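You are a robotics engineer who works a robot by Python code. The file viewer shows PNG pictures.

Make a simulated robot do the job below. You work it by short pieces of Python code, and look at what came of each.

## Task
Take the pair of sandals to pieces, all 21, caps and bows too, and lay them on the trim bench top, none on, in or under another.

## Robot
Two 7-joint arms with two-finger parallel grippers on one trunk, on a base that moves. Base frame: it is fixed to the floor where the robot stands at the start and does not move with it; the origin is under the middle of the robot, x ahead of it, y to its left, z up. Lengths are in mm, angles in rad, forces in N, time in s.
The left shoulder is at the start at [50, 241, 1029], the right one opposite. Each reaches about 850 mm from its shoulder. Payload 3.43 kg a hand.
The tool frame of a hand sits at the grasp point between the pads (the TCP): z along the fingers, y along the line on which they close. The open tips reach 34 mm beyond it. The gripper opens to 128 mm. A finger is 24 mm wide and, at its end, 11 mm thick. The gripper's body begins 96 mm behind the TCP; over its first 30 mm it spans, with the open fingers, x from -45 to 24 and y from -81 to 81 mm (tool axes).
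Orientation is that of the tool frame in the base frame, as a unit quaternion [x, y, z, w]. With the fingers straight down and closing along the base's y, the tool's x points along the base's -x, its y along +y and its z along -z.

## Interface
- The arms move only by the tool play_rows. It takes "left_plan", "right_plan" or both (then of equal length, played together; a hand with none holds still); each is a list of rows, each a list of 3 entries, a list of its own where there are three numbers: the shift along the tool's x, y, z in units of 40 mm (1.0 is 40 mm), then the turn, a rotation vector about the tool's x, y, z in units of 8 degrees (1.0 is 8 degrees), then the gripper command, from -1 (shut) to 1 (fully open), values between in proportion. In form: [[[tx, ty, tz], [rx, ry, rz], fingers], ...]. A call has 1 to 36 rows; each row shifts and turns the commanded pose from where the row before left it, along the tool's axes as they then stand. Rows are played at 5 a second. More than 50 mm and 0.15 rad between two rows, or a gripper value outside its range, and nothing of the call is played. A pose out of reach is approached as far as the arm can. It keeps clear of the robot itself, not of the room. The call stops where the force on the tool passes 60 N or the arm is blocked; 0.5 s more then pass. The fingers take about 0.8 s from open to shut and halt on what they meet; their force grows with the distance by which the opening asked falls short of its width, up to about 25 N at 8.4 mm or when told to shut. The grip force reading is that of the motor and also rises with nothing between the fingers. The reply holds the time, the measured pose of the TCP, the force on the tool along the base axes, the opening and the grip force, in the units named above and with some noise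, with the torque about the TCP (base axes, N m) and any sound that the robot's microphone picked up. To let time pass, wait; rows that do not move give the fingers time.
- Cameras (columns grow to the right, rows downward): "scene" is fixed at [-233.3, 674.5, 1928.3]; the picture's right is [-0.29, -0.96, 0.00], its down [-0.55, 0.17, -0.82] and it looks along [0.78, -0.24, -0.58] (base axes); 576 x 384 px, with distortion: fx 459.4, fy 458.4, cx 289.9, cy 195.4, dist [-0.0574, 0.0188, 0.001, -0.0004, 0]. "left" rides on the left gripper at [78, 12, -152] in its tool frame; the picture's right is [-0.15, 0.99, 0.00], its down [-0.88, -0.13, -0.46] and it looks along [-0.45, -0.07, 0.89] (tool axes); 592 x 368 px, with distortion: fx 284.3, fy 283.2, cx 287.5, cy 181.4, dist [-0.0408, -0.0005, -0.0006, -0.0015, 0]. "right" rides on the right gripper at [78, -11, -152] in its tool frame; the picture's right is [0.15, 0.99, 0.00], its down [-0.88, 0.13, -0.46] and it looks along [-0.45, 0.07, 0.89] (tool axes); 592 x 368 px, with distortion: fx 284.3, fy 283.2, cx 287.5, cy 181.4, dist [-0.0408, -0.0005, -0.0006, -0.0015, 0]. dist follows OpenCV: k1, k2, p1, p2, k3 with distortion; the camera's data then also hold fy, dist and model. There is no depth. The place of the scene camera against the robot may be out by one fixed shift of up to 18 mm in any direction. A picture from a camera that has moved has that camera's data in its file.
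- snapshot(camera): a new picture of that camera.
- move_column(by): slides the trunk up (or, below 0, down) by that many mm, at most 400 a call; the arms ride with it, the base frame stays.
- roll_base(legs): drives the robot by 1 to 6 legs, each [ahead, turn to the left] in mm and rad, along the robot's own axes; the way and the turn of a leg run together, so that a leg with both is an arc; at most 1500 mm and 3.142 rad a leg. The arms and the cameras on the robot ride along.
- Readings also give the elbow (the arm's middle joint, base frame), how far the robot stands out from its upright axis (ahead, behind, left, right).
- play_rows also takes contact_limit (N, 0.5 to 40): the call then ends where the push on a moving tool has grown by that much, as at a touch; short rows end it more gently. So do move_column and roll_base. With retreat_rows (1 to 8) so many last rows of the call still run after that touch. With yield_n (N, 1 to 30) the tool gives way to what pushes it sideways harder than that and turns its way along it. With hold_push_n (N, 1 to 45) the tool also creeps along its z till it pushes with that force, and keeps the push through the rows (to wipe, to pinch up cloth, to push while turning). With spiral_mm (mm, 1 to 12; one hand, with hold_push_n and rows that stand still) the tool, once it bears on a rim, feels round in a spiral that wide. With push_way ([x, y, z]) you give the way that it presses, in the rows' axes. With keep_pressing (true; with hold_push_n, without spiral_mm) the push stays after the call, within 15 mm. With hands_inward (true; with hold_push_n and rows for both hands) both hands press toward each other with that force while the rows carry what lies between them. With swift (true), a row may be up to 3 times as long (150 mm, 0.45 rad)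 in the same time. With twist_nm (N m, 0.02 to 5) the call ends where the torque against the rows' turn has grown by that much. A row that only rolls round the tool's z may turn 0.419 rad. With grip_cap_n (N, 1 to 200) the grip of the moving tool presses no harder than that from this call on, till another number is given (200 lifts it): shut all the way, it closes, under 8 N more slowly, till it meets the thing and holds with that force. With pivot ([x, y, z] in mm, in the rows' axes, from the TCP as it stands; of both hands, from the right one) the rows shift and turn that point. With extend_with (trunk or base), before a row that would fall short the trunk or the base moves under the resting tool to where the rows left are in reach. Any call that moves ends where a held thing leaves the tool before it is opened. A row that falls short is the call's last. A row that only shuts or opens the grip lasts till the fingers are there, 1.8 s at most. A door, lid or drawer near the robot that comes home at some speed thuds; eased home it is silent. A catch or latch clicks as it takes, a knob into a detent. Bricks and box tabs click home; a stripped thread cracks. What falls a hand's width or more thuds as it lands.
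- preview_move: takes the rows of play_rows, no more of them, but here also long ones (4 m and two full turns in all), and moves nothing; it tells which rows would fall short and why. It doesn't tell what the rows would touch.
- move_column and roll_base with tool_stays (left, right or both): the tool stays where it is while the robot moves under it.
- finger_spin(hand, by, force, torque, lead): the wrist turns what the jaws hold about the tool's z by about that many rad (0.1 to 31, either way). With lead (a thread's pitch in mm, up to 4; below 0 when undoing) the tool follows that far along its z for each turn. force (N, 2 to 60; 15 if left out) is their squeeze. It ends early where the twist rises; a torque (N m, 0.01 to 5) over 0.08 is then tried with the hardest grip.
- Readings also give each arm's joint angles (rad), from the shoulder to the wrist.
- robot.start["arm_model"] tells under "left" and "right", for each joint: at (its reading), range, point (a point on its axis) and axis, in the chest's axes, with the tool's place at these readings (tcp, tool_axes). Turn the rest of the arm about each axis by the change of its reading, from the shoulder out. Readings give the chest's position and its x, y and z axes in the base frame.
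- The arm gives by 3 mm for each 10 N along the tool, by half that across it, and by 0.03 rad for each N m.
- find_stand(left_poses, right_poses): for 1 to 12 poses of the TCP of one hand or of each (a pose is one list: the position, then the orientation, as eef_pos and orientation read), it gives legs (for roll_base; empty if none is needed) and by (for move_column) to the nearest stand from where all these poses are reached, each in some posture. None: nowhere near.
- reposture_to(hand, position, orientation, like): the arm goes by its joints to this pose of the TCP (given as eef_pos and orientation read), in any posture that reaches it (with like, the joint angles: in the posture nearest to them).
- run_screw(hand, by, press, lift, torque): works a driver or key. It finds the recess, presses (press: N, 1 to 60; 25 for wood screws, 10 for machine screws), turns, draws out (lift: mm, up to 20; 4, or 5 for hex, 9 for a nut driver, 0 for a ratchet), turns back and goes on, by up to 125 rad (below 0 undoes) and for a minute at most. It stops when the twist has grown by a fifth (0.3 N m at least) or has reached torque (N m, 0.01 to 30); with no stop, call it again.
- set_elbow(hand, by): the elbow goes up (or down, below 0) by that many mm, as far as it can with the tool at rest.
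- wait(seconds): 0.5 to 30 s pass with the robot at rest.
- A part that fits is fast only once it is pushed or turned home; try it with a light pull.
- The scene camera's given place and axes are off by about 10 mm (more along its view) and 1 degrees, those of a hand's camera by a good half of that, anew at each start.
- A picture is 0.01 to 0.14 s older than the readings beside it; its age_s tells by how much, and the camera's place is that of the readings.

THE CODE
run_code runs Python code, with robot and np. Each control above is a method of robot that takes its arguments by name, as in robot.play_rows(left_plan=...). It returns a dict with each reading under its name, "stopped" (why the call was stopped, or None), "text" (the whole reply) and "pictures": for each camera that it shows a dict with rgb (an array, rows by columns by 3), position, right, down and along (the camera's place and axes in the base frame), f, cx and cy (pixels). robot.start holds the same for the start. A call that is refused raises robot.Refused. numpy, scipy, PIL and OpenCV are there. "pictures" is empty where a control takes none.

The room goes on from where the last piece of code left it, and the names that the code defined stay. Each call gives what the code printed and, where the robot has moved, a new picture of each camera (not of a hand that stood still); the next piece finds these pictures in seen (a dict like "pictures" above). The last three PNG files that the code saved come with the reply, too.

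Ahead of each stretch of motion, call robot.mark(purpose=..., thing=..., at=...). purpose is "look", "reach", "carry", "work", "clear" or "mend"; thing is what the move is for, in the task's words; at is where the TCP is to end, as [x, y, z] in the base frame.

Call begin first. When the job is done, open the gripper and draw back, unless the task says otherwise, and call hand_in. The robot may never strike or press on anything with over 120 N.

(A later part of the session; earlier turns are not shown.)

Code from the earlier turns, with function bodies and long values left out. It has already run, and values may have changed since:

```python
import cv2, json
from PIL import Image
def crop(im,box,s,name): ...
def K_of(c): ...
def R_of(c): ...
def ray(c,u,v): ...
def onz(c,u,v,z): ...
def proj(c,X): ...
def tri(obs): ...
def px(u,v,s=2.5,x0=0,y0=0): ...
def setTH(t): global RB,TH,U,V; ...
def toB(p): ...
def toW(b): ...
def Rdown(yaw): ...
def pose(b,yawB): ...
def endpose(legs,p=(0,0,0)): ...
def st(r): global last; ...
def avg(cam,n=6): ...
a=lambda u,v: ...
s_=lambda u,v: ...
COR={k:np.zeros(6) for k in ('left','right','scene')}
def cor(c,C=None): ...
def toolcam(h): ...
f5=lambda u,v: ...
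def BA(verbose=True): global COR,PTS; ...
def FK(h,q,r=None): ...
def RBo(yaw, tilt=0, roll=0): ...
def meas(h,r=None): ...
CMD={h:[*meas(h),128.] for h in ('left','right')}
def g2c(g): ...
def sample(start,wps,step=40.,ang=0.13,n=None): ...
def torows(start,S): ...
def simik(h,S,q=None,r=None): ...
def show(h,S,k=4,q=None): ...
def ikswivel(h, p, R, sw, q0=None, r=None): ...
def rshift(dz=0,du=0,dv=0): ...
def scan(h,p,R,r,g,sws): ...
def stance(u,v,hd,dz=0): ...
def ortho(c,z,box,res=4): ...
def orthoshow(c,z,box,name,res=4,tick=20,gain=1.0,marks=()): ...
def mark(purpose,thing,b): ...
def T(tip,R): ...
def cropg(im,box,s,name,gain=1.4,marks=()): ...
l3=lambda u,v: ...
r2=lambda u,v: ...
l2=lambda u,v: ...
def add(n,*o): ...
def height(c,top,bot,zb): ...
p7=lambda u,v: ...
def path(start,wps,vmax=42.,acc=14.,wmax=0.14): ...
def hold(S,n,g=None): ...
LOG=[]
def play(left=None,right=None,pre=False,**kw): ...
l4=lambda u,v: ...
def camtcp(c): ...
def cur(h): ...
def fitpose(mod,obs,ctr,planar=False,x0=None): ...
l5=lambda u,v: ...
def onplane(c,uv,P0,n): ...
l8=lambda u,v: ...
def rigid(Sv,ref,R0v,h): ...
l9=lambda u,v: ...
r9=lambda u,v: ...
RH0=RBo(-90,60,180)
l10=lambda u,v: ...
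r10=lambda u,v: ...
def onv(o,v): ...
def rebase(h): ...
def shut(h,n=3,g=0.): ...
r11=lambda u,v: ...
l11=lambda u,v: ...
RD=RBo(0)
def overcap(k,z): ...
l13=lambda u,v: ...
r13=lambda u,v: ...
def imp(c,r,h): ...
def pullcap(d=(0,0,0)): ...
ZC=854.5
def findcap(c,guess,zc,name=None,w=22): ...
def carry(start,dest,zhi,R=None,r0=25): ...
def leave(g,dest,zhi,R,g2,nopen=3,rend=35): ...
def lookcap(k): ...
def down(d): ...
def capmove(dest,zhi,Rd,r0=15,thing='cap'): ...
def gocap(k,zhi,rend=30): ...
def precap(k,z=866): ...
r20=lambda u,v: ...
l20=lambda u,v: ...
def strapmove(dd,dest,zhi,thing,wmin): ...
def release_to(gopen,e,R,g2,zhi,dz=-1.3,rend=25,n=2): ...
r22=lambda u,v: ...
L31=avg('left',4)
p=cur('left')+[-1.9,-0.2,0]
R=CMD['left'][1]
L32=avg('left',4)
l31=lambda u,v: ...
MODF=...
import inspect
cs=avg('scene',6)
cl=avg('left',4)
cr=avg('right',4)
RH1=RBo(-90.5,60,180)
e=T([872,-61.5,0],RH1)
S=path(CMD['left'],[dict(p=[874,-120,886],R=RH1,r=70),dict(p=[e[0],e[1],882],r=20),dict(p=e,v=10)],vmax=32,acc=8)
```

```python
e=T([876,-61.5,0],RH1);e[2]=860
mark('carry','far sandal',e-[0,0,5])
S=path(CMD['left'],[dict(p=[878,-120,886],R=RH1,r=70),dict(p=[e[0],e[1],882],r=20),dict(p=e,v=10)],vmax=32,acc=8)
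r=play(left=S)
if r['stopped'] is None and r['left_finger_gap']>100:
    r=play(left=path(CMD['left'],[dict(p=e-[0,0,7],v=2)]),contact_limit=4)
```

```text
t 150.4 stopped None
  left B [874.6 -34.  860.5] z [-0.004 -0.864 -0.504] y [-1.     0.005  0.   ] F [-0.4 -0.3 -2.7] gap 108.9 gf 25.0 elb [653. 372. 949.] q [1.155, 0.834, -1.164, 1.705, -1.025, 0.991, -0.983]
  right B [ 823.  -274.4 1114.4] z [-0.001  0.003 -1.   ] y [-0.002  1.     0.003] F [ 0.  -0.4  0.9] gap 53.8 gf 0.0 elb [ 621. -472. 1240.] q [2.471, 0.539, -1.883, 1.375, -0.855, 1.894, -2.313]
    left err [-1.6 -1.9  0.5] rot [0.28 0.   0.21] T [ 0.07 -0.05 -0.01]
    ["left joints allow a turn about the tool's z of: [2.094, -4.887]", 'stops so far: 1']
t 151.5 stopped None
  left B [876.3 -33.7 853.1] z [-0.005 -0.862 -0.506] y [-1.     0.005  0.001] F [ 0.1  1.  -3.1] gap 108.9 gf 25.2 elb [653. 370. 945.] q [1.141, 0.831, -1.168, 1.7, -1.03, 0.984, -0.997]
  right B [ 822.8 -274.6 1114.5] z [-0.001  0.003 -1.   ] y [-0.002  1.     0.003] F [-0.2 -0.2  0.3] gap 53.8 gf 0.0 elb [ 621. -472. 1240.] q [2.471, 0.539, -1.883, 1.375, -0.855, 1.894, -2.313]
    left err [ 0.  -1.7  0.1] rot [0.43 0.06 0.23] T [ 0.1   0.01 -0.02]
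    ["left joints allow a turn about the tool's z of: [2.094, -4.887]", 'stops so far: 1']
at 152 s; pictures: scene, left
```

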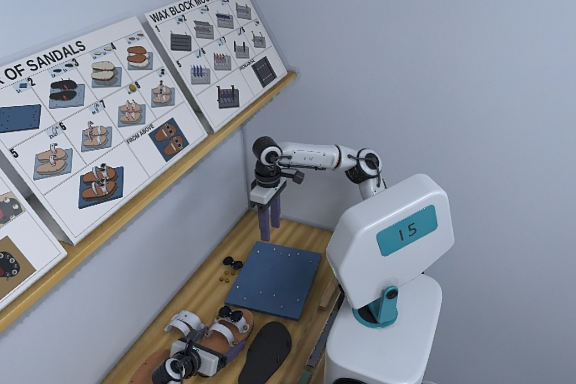

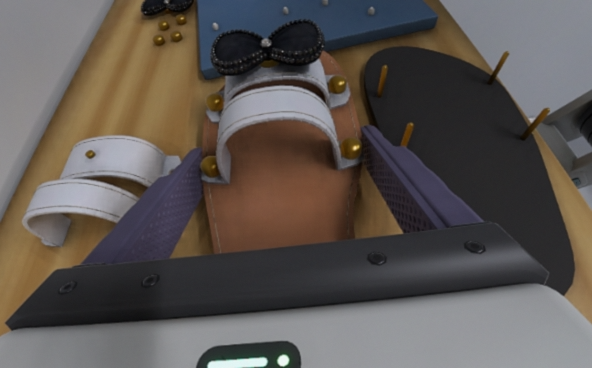

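```python
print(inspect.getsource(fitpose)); print(MODF)
cl=avg('left',6)
print(np.round(toB(camtcp(cl)[0]),1),[np.round(toB(x['left_contact_force']),1) for x in cl['rs']])
cropg(cl['rgb'],(180,10,400,200),5,'a.png',gain=1.2)
```

```text
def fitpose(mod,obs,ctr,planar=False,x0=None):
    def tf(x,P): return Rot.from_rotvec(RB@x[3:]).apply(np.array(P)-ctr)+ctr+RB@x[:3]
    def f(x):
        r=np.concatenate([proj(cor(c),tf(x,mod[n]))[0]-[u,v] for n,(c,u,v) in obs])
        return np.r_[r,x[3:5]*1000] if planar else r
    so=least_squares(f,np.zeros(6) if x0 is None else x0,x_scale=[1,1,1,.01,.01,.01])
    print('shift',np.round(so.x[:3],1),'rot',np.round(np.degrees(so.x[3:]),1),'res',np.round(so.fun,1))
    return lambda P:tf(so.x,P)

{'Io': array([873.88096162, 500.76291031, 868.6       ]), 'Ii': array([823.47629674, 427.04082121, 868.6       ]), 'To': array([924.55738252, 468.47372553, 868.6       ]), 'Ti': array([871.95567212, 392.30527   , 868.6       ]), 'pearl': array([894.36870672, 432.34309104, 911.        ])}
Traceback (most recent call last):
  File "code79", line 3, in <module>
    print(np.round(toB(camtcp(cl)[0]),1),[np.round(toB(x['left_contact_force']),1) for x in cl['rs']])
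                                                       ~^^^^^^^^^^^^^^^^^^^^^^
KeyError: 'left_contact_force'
at 152 s; pictures: none, as the robot has not moved
```

```python
print(np.round(toB(camtcp(cl)[0]),1))
cropg(cl['rgb'],(180,10,400,200),5,'a.png',gain=1.2)
print({k:np.round(toB(v),1) for k,v in MODF.items()})
```

```text
[877.2 -33.2 852.8]
{'Io': array([ 954.7, -321. ,  868.6]), 'Ii': array([ 866.1, -332.3,  868.6]), 'To': array([ 964.2, -380.4,  868.6]), 'Ti': array([ 872.3, -391.6,  868.6]), 'pearl': array([ 917.1, -381.8,  911. ])}
at 152 s; pictures: a.png
```

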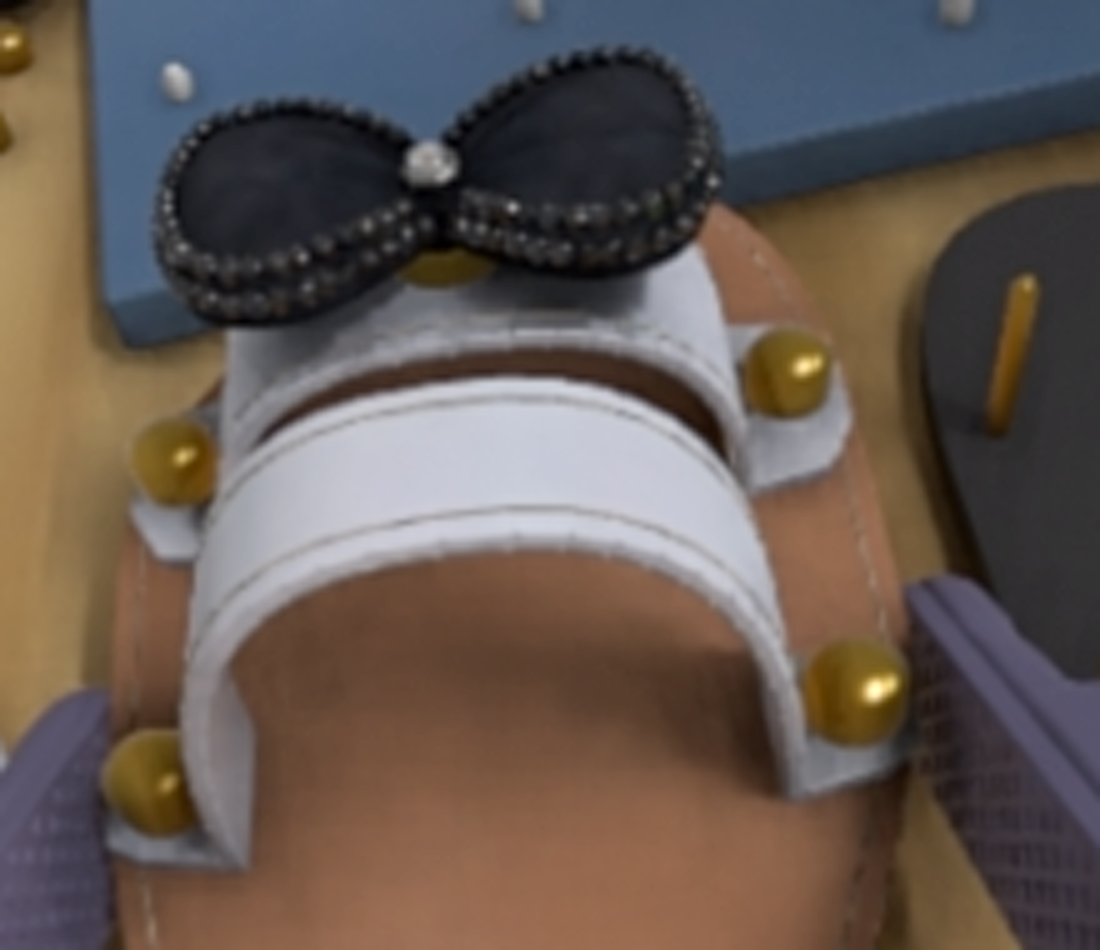

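```python
obs=[(n,(cl,*px(u,v,5,180,10))) for n,(u,v) in dict(Io=(158,783),To=(177,462),Ti=(788,374),Ii=(857,692),pearl=(432,163)).items()]
ctr=(MODF['Io']+MODF['Ii'])/2
for pl in (False,True):
    tf=fitpose(MODF,obs,ctr,planar=pl,x0=np.array([-34,284,-13,0,0,-0.13]))
    print({k:np.round(toB(tf(v)),1) for k,v in MODF.items()})
r=robot.snapshot(camera='right');cr=r['pictures']['right'];cr['cam']='right'
cropg(cr['rgb'],(300,40,592,260),4,'a.png',gain=1.3)
```

```text
shift [-33.  282.1 -14.3] rot [ 0.6 -0.1 -7.7] res [-0.3 -0.4 -0.5 -0.5  0.5 -0.1  0.6 -0.3 -0.3  1.2]
{'Io': array([922. , -44.9, 854.3]), 'Ii': array([832.7, -44.2, 854.2]), 'To': array([ 923.5, -105. ,  853.7]), 'Ti': array([ 830.9, -103.8,  853.5]), 'pearl': array([ 876.6, -100.5,  896.1])}
shift [-33.  281.9 -14.8] rot [ 0.  -0.  -7.8] res [-0.  -0.2 -0.4 -0.8  0.5 -0.5  0.4 -0.1 -0.5  1.3  0.  -0. ]
{'Io': array([922. , -45.1, 853.8]), 'Ii': array([832.7, -44.3, 853.8]), 'To': array([ 923.4, -105.2,  853.8]), 'Ti': array([ 830.9, -103.9,  853.8]), 'pearl': array([ 876.6, -100.2,  896.2])}
at 152 s; pictures: a.png
```

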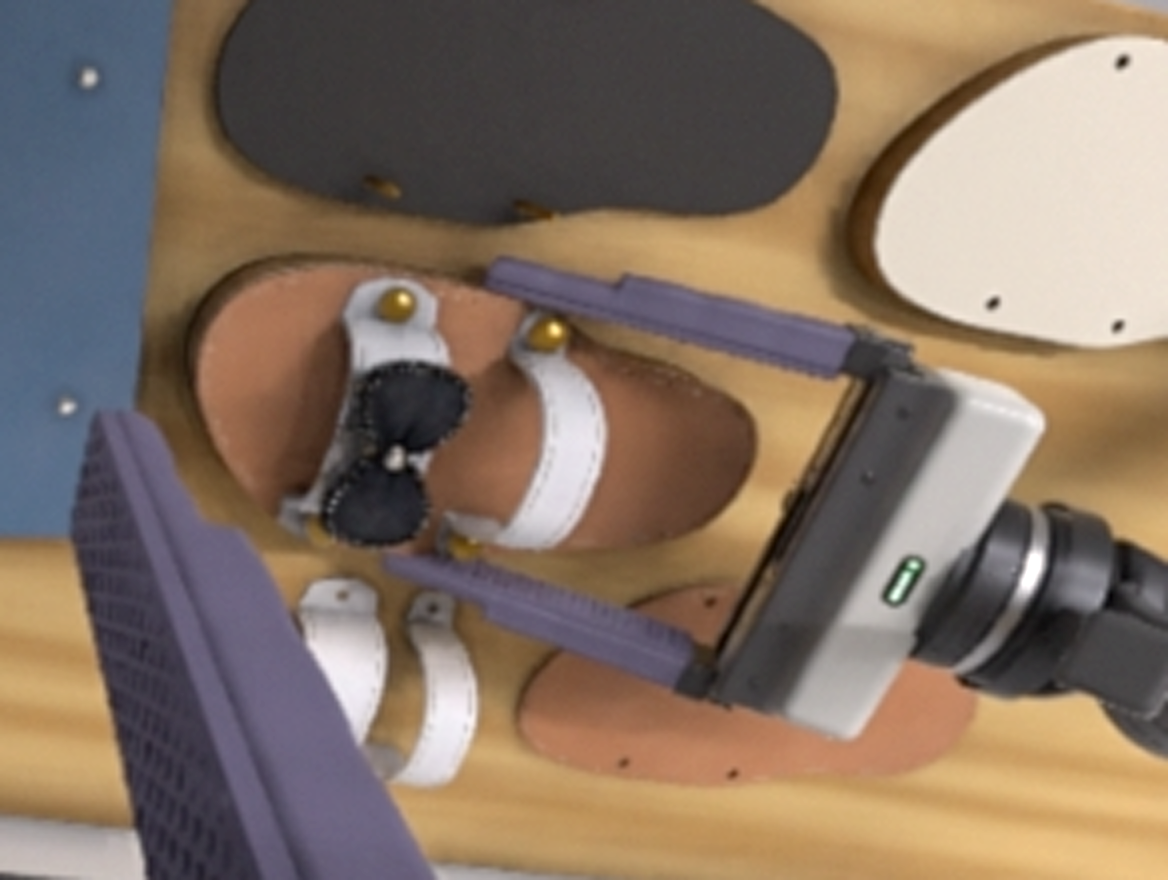

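```python
r=play(left=path(CMD['left'],[dict(p=cur('left')-[0,0,4],v=1.5)]),contact_limit=3.5)
```

```text
t 152.3 stopped None
  left B [875.8 -33.5 851.5] z [-0.004 -0.864 -0.504] y [-1.     0.005  0.   ] F [0.1 0.1 0.5] gap 108.9 gf 25.1 elb [653. 368. 944.] q [1.136, 0.829, -1.166, 1.696, -1.028, 0.983, -1.004]
  right B [ 822.6 -274.5 1114.6] z [-0.001  0.003 -1.   ] y [-0.002  1.     0.003] F [-0.5  0.4  0.5] gap 53.8 gf 0.2 elb [ 621. -472. 1240.] q [2.471, 0.539, -1.883, 1.375, -0.855, 1.894, -2.313]
    left err [-0.5 -1.4  2.5] rot [0.28 0.   0.21] T [0.   0.07 0.01]
    ["left joints allow a turn about the tool's z of: [2.094, -4.887]", 'stops so far: 1']
at 152 s; pictures: scene
```

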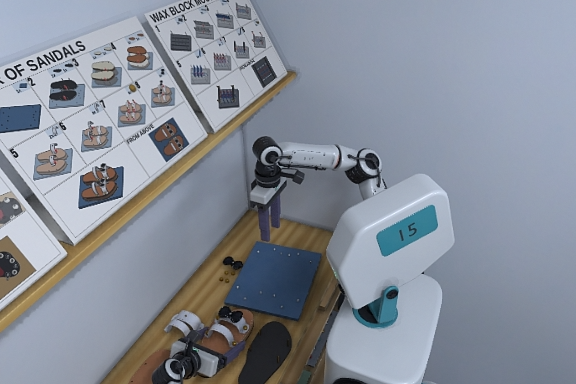

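```python
RH0=RBo(-90,60,180)
p=cur('left')+[0,0,2]
SL=[(toW(p),CMD['left'][1],0.)]*0+[(toW(p),CMD['left'][1],119.)]*3
SL+=path(SL[-1],[dict(p=p+[0,12,9],v=10,r=6),dict(p=[876.5,15,888],R=RH0,v=22)])
SL+=path(SL[-1],[dict(p=[877,12,886],g=26,v=4)])
SL[-1]=(SL[-1][0],SL[-1][1],26.)
SL+=hold(SL,3)
SL+=path(SL[-1],[dict(p=[877,1,880],v=8,r=3),dict(p=[877,1,873.5],v=3)])
eR=np.array([873,-103,952.])
SR=path(CMD['right'],[dict(p=[873,-103,1020],r=70),dict(p=eR,g=52,v=25)],vmax=30)
print(len(SL),len(SR))
SR=[tuple(CMD['right'])]*(len(SL)-len(SR)-1)+SR
if play(left=SL,right=SR,pre=True):
    show('right',SR,6)
    mark('reach','bow',eR-[0,0,31])
    r=play(left=SL,right=SR)
```

```text
16 11
16 rows: every row is in reach
   5 [ 832. -238. 1098.] [ 2.43  0.46 -1.88  1.36 -0.85  1.83 -2.26] 0.1 [ 638. -449. 1244.]
   11 [ 870. -113. 1003.] [ 2.24  0.15 -1.91  1.24 -0.88  1.6  -2.15] 0.0 [ 694. -355. 1217.]
   14 [ 873. -103.  952.] [ 2.17  0.14 -1.94  1.32 -0.92  1.49 -2.11] 0.2 [ 706. -353. 1200.]
t 156.1 stopped None
  left B [ 8.769e+02 -8.000e-01  8.760e+02] z [ 0.004 -0.866 -0.5  ] y [-1.    -0.004 -0.001] F [0.4 0.3 4. ] gap 26.4 gf 0.0 elb [642. 384. 954.] q [1.148, 0.902, -1.112, 1.698, -0.972, 1.052, -1.021]
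  right B [ 875.4 -104.2  948.5] z [ 0.004  0.    -1.   ] y [-0.002  1.     0.   ] F [-0.1 -0.8  2.1] gap 52.8 gf 0.0 elb [ 709. -354. 1198.] q [2.168, 0.143, -1.948, 1.33, -0.934, 1.477, -2.101]
    left err [-0.1 -1.8  2.5] rot [-0.01 -0.07  0.25] T [-0.06  0.02  0.02]
    right err [ 2.4 -1.2 -3.5] rot [ 0.01 -0.26  0.12] T [ 0.    0.   -0.01]
    ["left joints allow a turn about the tool's z of: [2.094, -4.887]", "right joints allow a turn about the tool's z of: [5.411, -1.047]", 'stops so far: 1']
at 156 s; pictures: scene, right, left
```

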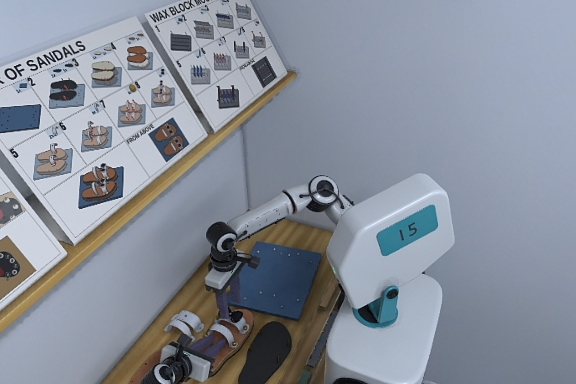

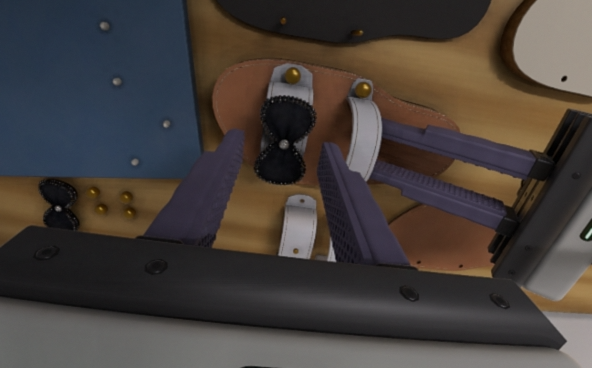

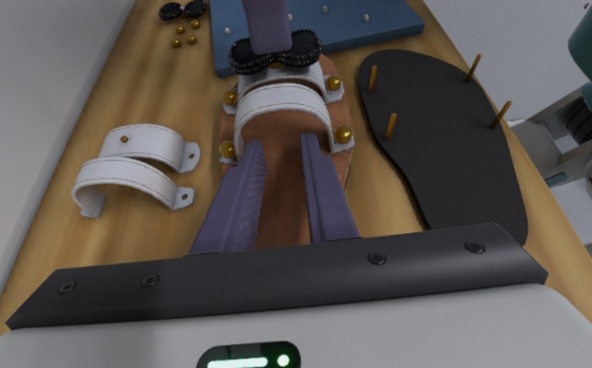

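```python
cr=avg('right',6);cl=avg('left',4)
print('camtcp',np.round(toB(camtcp(cr)[0]),1),'cmd',cur('right'))
cropg(cr['rgb'],(230,50,400,210),6,'a.png',gain=1.4)
orthoshow(cor(cr),892,(810,940,-170,-20),'b.png',res=6,tick=20,gain=1.6)
for g in ([831,-104],[832,-44]):
    print(findcap(cr,g,ZC))
cropg(cl['rgb'],(190,10,390,190),5,'c.png',gain=1.3)
```

```text
camtcp [ 876.6 -103.3  949.8] cmd [ 873. -103.  952.]
(array([ 833.34134273, -101.16930975,  854.5       ]), np.float64(0.30511488128264586))
(array([835.67696517, -41.11024277, 854.5       ]), np.float64(0.28500578260117904))
at 156 s; pictures: a.png, b.png, c.png
```

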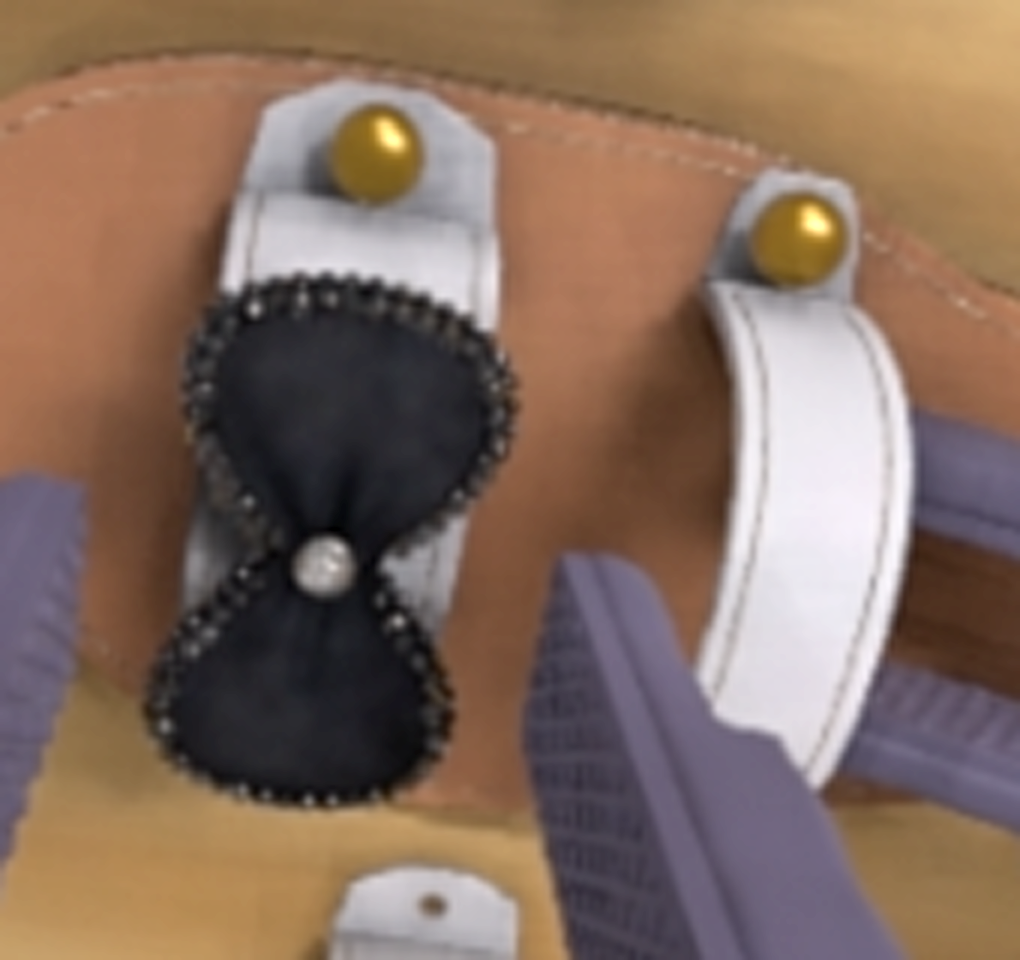

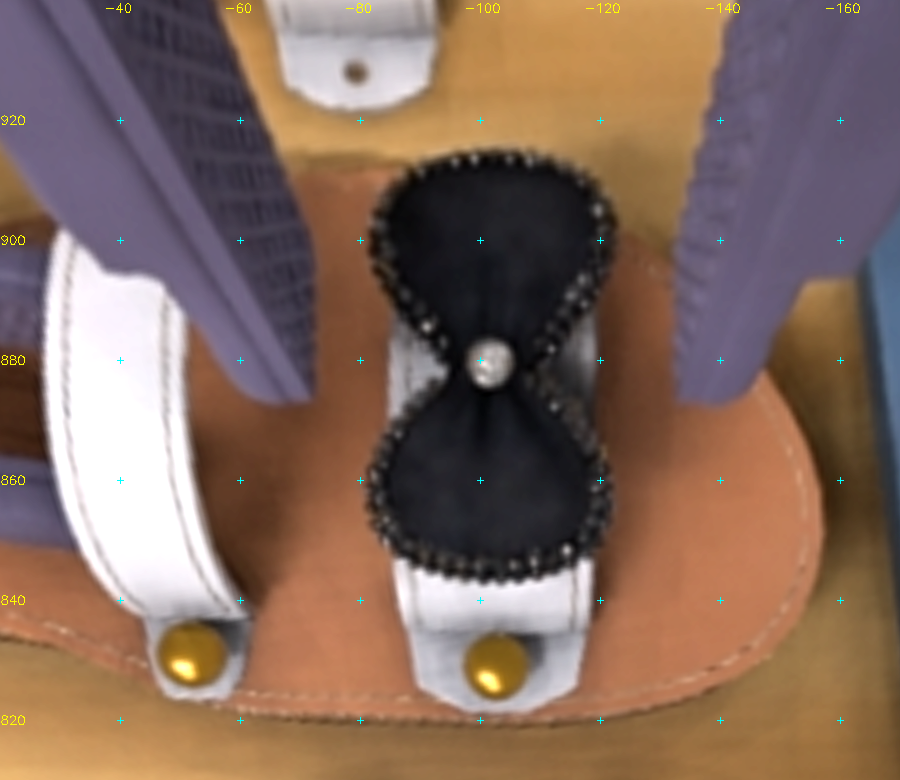

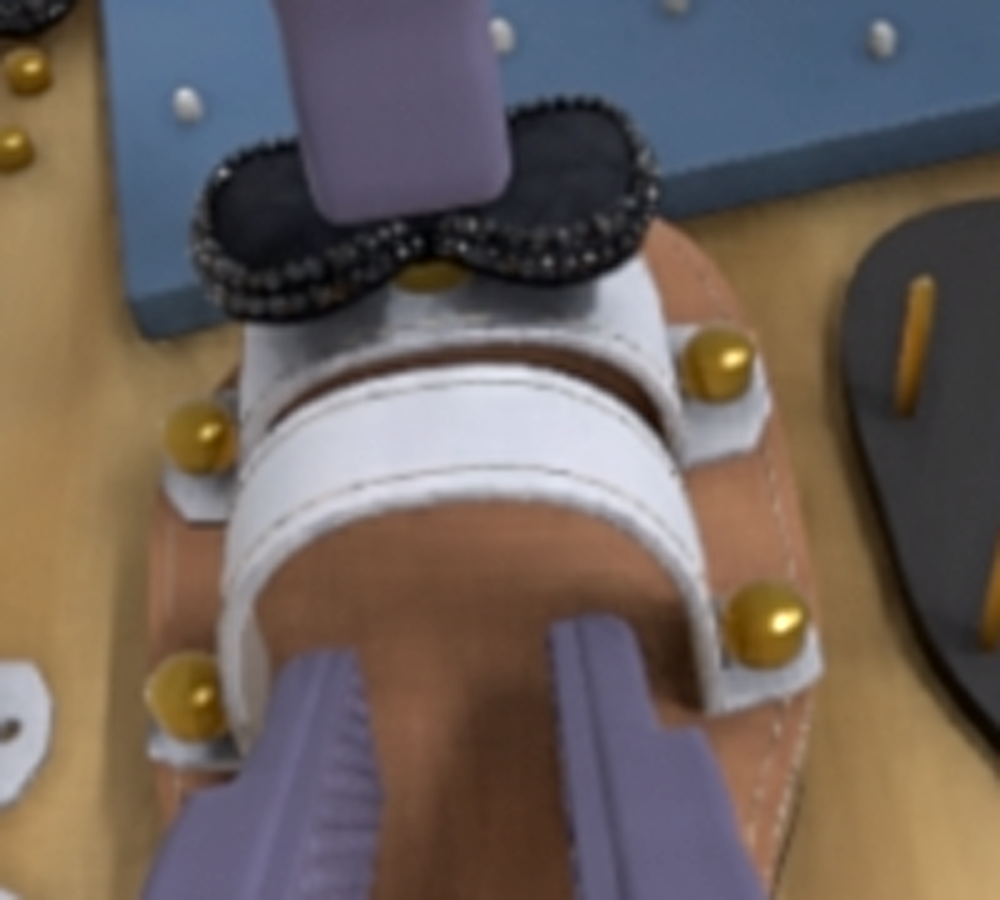

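```python
for i,l in enumerate(LOG):
    if 'right_eef_pos' in l and toB(l['right_eef_pos'])[2]<960:
        print(i,l['time_s'],np.round(toB(l['right_eef_pos']),1),l['right_finger_gap'],np.round(toB(l['right_contact_force']),1),'L',np.round(toB(l['left_eef_pos'])[2],1),np.round(toB(l['left_contact_force'])[2],1),l['stopped'] and l['stopped'][:20])
```

```text
4 21.2 [ 800.2 -353.3  950.9] 40.3 [-0.2 -0.2 -0.1] L 882.2 -1.0 None
5 23.0 [ 798.7 -347.6  953.4] 21.0 [ 0.1 -6.7 -2.4] L 884.1 -0.2 None
6 24.3 [ 798.5 -343.2  955.5] 21.0 [ 1.2 -2.9 -3.1] L 884.6 0.9 None
7 27.7 [757.8 -46.1 931.4] 21.1 [-1.4 -5.4 -2.2] L 859.0 -1.2 None
8 29.4 [756.7 -45.9 921.9] 21.1 [ 0.8 -4.8 -0.5] L 848.6 1.1 stopped in row 4 (le
9 33.7 [ 751.5 -112.4  950.3] 57.3 [-0.1  0.  -0.5] L 875.5 0.4 None
10 35.2 [ 751.4 -112.5  950.4] 54.5 [-0.1  0.2  0.9] L 877.1 1.5 stopped in row 5 (le
11 36.7 [ 751.  -112.8  920.5] 52.5 [0.7 0.3 0.6] L 875.3 12.3 None
12 39.7 [ 750.8 -112.6  941.2] 35.2 [-0.  -0.4 -0.1] L 875.3 11.9 None
13 43.0 [1018.5 -344.9  863.8] 35.2 [-0.4  0.3  0.2] L 875.3 11.6 None
14 44.5 [1018.8 -343.4  856.9] 35.1 [-0.4  0.3  0.3] L 877.4 0.5 stopped in row 5 (ri
15 48.5 [ 803.8 -113.3  887.4] 22.9 [ 0.4  0.4 -0.2] L 875.7 10.9 None
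16 49.4 [ 800.4 -114.8  886.2] 22.9 [ 0.3  0.3 -0.2] L 875.7 10.5 None
17 51.8 [ 799.5 -114.   907.2] 12.1 [ 0.2 -0.4  0.2] L 875.7 10.7 None
18 54.9 [1020.6 -299.4  855.5] 12.1 [-0.4 -0.4 -0.4] L 875.7 11.4 None
19 59.9 [ 697.6 -112.5  901.7] 23.0 [ 0.6 -0.1 -0.2] L 875.7 10.1 None
20 60.7 [ 692.5 -115.4  885.8] 23.0 [1.1 0.7 0.1] L 875.7 11.0 None
21 63.0 [ 691.9 -117.2  924.5] 12.1 [0.3 0.5 0.2] L 875.7 11.3 None
22 66.1 [ 984.2 -298.   856.6] 12.1 [ 0.  -0.6  0. ] L 875.7 10.8 None
23 70.2 [796.6 -53.3 901.4] 23.2 [-0.3  0.9 -0.6] L 875.7 10.7 None
24 73.3 [799.  -59.4 922.6] 0.0 [-0.8  0.3  0.2] L 875.7 9.8 None
25 75.3 [790.1 -55.2 901.1] 19.1 [-0.4  0.9 -0.7] L 875.7 8.1 None
26 76.0 [789.3 -56.7 887.2] 19.1 [ 1.3  0.3 -0.8] L 875.6 10.3 None
27 77.2 [788.9 -56.6 887.5] 12.0 [ 0.5  0.5 -0.4] L 875.7 10.9 None
28 78.8 [789.6 -54.9 901.5] 12.0 [0.7 0.5 0.6] L 875.9 10.0 None
29 82.1 [1019.5 -266.3  855.4] 12.0 [ 1.1 -0.9  0.2] L 875.9 9.9 None
30 86.5 [687.5 -57.1 898.8] 19.2 [-0.8 -0.3 -0.2] L 875.9 9.8 None
31 87.4 [686.5 -52.6 885.5] 19.2 [ 0.3 -0.3  2.5] L 875.9 10.5 None
32 88.5 [686.2 -52.9 885.5] 12.2 [ 1.3 -1.3  2.2] L 875.9 10.3 None
33 89.6 [686.8 -52.8 899.2] 12.2 [ 0.   0.6 -0.4] L 875.9 11.1 None
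34 93.3 [ 985.6 -268.3  856.3] 12.2 [ 0.5 -0.2  0.3] L 875.9 10.9 None
35 97.0 [ 731.8 -115.4  930.8] 45.1 [-0.4  0.9 -0.5] L 875.9 9.6 None
36 99.1 [ 728.6 -114.   902.6] 35.7 [-0.7  0.5  0.2] L 875.9 9.9 None
37 100.1 [ 726.3 -114.1  916.6] 35.7 [-0.5  0.2 -0.2] L 875.9 10.9 None
38 102.8 [1004.8  -67.5  875.7] 35.5 [-0.2 -0.3 -0.1] L 875.9 11.5 None
39 107.0 [728.7 -56.1 945.4] 33.5 [ 1.   0.6 -0.2] L 875.9 11.4 None
40 108.4 [728.9 -55.3 924.8] 21.9 [-0.5 -0.  -0.2] L 894.8 -0.3 None
41 112.2 [1002.4  -25.8  898.4] 21.9 [0. 0. 0.] L 934.1 0.3 None
59 156.1 [ 875.4 -104.2  948.5] 52.8 [-0.1 -0.8  2.1] L 876.0 4.0 None
at 156 s; pictures: none, as the robot has not moved
```

```python
orthoshow(cor(cr),822,(900,1110,-480,-140),'a.png',res=3,tick=20,gain=1.4)
for dest,yaw in (([1030,-402,857],0),([1030,-402,857],-8),([1034,-404,857],-4)):
    S=path(CMD['right'],[dict(p=[876,-101,945],r=10),dict(p=[dest[0],dest[1],930],R=RBo(yaw),r=55),dict(p=dest,v=20)])
    play(right=S,pre=True);show('right',S,30)
```

```text
14 rows: every row is in reach
   13 [1030. -402.  857.] [ 1.84  0.41 -2.09  0.66 -1.1   1.52 -2.97] 0.2 [ 731. -436. 1098.]
14 rows: every row is in reach
   13 [1030. -402.  857.] [ 1.84  0.41 -2.11  0.66 -1.08  1.52 -2.83] 0.2 [ 731. -435. 1099.]
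14 rows: every row is in reach
   13 [1034. -404.  857.] [ 1.82  0.39 -2.1   0.6  -1.09  1.53 -2.93] 0.2 [ 734. -429. 1095.]
at 156 s; pictures: scene, a.png
```

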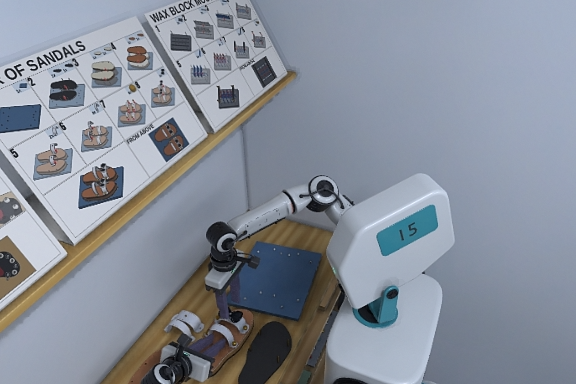

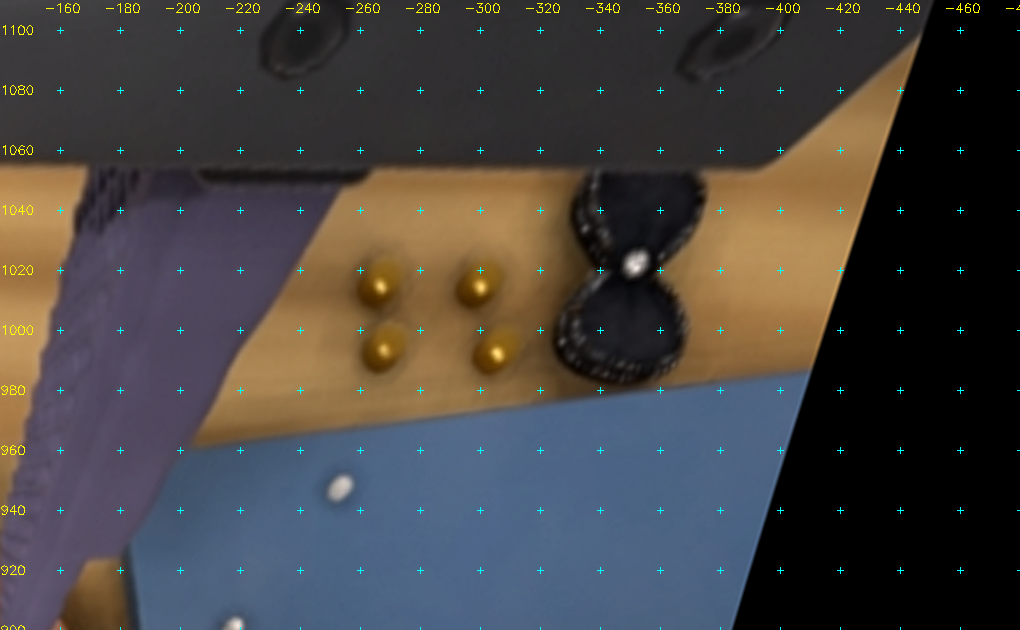

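```python
g=np.array([873+2.9,-103+1.9,922.5])
mark('reach','bow',g)
SR=path(CMD['right'],[dict(p=[g[0],g[1],944],r=6,v=12),dict(p=g,v=12)]);SR+=[(SR[-1][0],SR[-1][1],0.)]*3
SL=path(CMD['left'],[dict(p=[877,1,871.3],v=1.5)])
r=play(left=SL,right=SR)
print(r['right_finger_gap'])
```

```text
t 158.2 stopped None
  left B [ 8.769e+02 -7.000e-01  8.758e+02] z [ 0.004 -0.867 -0.498] y [-1.    -0.003 -0.003] F [-0.5  0.6  6. ] gap 26.4 gf 0.1 elb [638. 387. 955.] q [1.143, 0.902, -1.11, 1.698, -0.969, 1.051, -1.026]
  right B [ 876.5 -103.3  920.2] z [ 0.006 -0.001 -1.   ] y [-0.002  1.    -0.001] F [-0.3 -0.1  1.3] gap 33.5 gf 25.1 elb [ 715. -355. 1187.] q [2.124, 0.145, -1.965, 1.36, -0.97, 1.424, -2.086]
    left err [-0.1 -1.7  4.5] rot [-0.13 -0.18  0.14] T [-0.17  0.06  0.  ]
    right err [ 0.6 -2.2 -2.3] rot [-0.04 -0.36  0.12] T [ 0.06  0.01 -0.02]
    ["left joints allow a turn about the tool's z of: [2.094, -4.887]", "right joints allow a turn about the tool's z of: [5.411, -1.047]", 'stops so far: 1']
33.5
at 158 s; pictures: scene, right
```

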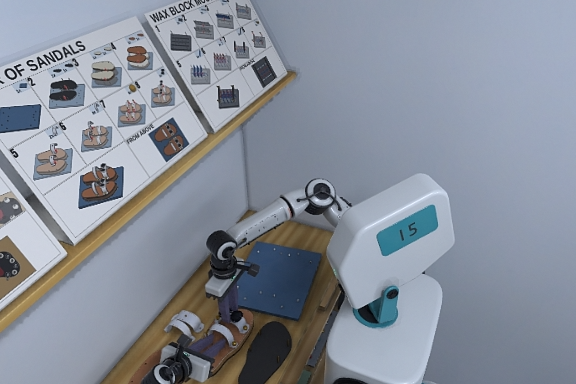

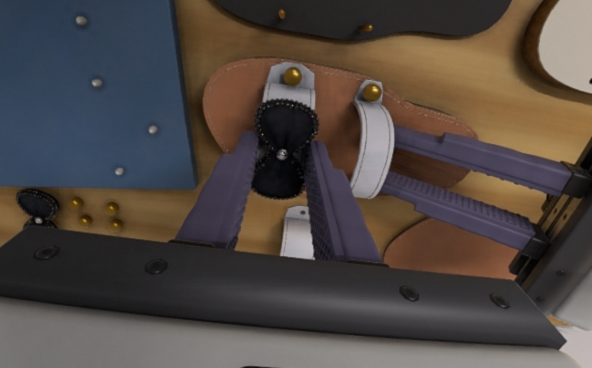

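```python
p=cur('right');mark('work','bow',p+[0,0,20])
SL=path(CMD['left'],[dict(p=[877,1,869.3],v=2)])
SR=shut('right',1)+path(CMD['right'],[dict(p=p+[0,0,8],v=3),dict(p=p+[0,0,20],v=10)])
r=play(left=SL,right=SR)
```

```text
t 159.7 stopped None
  left B [877.3  -1.1 875.7] z [ 0.004 -0.868 -0.497] y [-1.    -0.003 -0.004] F [-0.8 -0.2  8.6] gap 26.4 gf 0.0 elb [639. 383. 956.] q [1.143, 0.901, -1.11, 1.696, -0.969, 1.049, -1.03]
  right B [ 877.8 -102.9  940.1] z [ 0.007  0.001 -1.   ] y [-0.002  1.     0.001] F [ 0.6 -0.   0. ] gap 33.5 gf 24.9 elb [ 711. -352. 1192.] q [2.143, 0.141, -1.943, 1.325, -0.955, 1.47, -2.101]
    left err [ 0.3 -2.1  6.4] rot [-0.23 -0.22  0.16] T [-0.19  0.07  0.01]
    right err [ 1.9 -1.8 -2.4] rot [ 0.07 -0.41  0.12] T [ 0.    0.01 -0.01]
    ["left joints allow a turn about the tool's z of: [2.094, -4.887]", "right joints allow a turn about the tool's z of: [5.411, -0.873]", 'heard: pop', 'stops so far: 1']
at 160 s; pictures: scene, right
```

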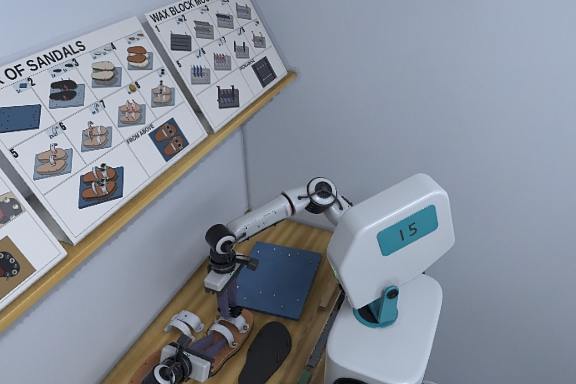

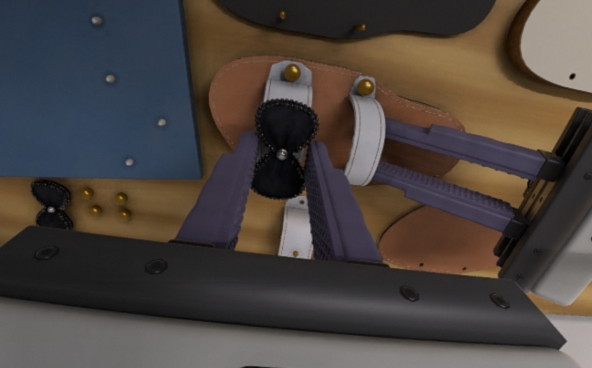

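```python
dest=np.array([1032,-411,859.5]);mark('carry','bow',dest)
S=path(CMD['right'],[dict(p=[dest[0],dest[1],930],R=RBo(-7),r=60),dict(p=dest+[0,0,9],v=30),dict(p=dest,v=6)])
if play(right=S,pre=True): r=play(right=S)
c=avg('right',3);print(np.round(toB(camtcp(c)[0]),1))
```

```text
14 rows: every row is in reach
t 162.8 stopped None
  left B [877.3  -1.1 875.7] z [ 0.004 -0.868 -0.497] y [-1.    -0.003 -0.004] F [0.6 0.  8. ] gap 26.4 gf 0.1 elb [639. 386. 956.] q [1.141, 0.901, -1.11, 1.696, -0.969, 1.049, -1.03]
  right B [1035.1 -413.2  857.4] z [-0.001 -0.002 -1.   ] y [ 0.121  0.993 -0.002] F [-0.8  0.8  0.6] gap 33.5 gf 24.8 elb [ 733. -432. 1091.] q [1.803, 0.396, -2.046, 0.581, -1.136, 1.548, -2.894]
    right err [ 3.1 -2.2 -2.1] rot [-0.1   0.05  0.07] T [ 0.01 -0.02  0.  ]
    ["right joints allow a turn about the tool's z of: [5.934, 0.0]", 'stops so far: 1']
[1037.2 -411.8  857.4]
at 163 s; pictures: scene, right
```

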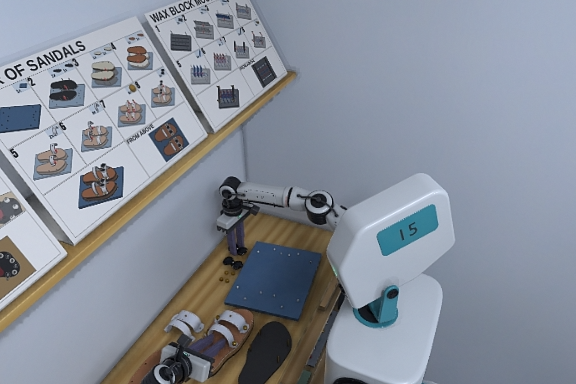

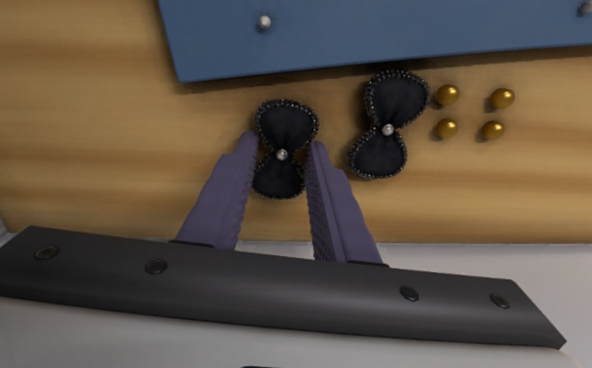

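```python
CAP={'Ti':(925.6,-102.0),'To':(833.3,-101.2),'Ii':(924.3,-41.8),'Io':(835.7,-41.1)}
e=precap('Ti',868);mark('reach','cap',e-[0,0,13])
S=release_to(47,e,RD,19,929,dz=-0.8,rend=22)
if play(right=S,pre=True):
    r=play(right=S);d=lookcap('Ti')
```

```text
17 rows: every row is in reach
t 167.4 stopped None
  left B [877.2  -1.2 875.7] z [ 0.004 -0.868 -0.497] y [-1.    -0.003 -0.004] F [-0.5  0.5  7.9] gap 26.4 gf 0.1 elb [640. 385. 954.] q [1.141, 0.901, -1.11, 1.696, -0.969, 1.049, -1.031]
  right B [ 931.7 -105.5  899.6] z [ 0.001 -0.003 -1.   ] y [-0.     1.    -0.003] F [-0.  -0.6  0.7] gap 19.5 gf 0.1 elb [ 734. -330. 1153.] q [2.0, 0.061, -1.977, 1.084, -1.016, 1.471, -2.238]
    right err [ 2.1 -3.5 -1.4] rot [-0.15 -0.06  0.01] T [-0.02  0.01  0.03]
    ["right joints allow a turn about the tool's z of: [5.411, -0.698]", 'stops so far: 1']
Ti cap [ 924.6 -102.1  854.5] score 0.25 camtcp [ 934.1 -105.1  898.9] cmd [ 929.6 -102.   901. ] delta [ -2.7   2.2 -12.4]
at 167 s; pictures: scene, right, a.png, b.png
```

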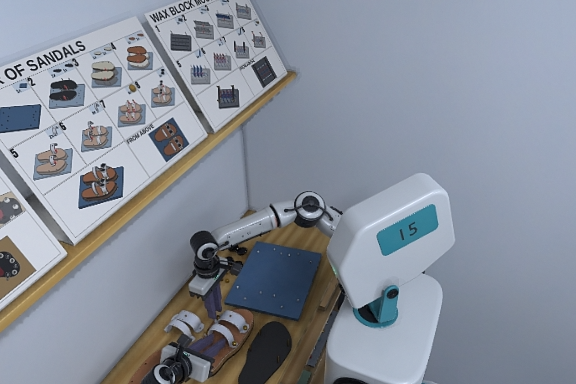

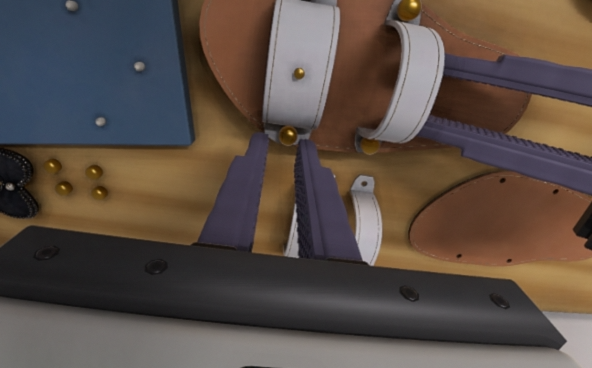

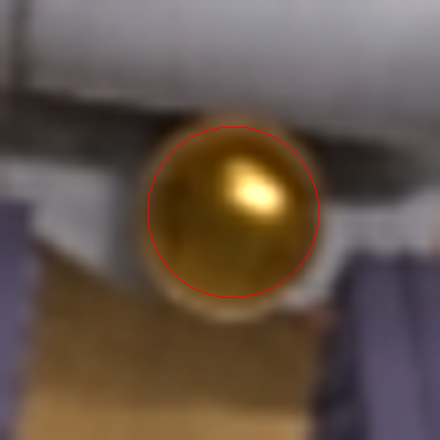

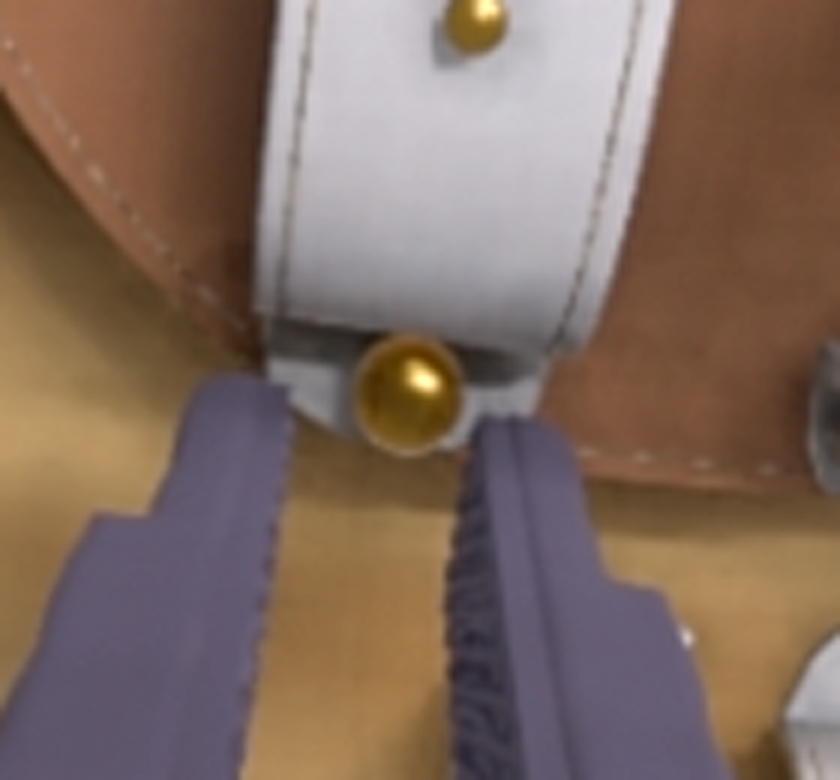

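```python
d[2]=-12.9
r=play(right=down(d));d2=lookcap('Ti')
```

```text
t 168.2 stopped None
  left B [877.2  -1.2 875.7] z [ 0.006 -0.868 -0.497] y [-1.    -0.004 -0.005] F [-0.3  0.3  7.5] gap 26.4 gf 0.0 elb [640. 387. 955.] q [1.138, 0.901, -1.112, 1.696, -0.97, 1.047, -1.035]
  right B [ 928.9 -103.7  885.5] z [ 0.001 -0.003 -1.   ] y [-0.     1.    -0.003] F [-0.7  0.3  0.8] gap 19.5 gf 0.0 elb [ 735. -332. 1156.] q [1.995, 0.063, -2.005, 1.119, -1.011, 1.428, -2.222]
    right err [ 2.  -3.9 -2.6] rot [-0.15 -0.06  0.01] T [0.   0.   0.02]
    ["right joints allow a turn about the tool's z of: [5.411, -0.873]", 'stops so far: 1']
Ti cap [ 925.1 -101.8  854.5] score 0.21 camtcp [ 931.2 -103.5  886.6] cmd [926.9 -99.8 888.1] delta [ 0.7  0.9 -0.1]
at 168 s; pictures: scene, right, a.png, b.png
```

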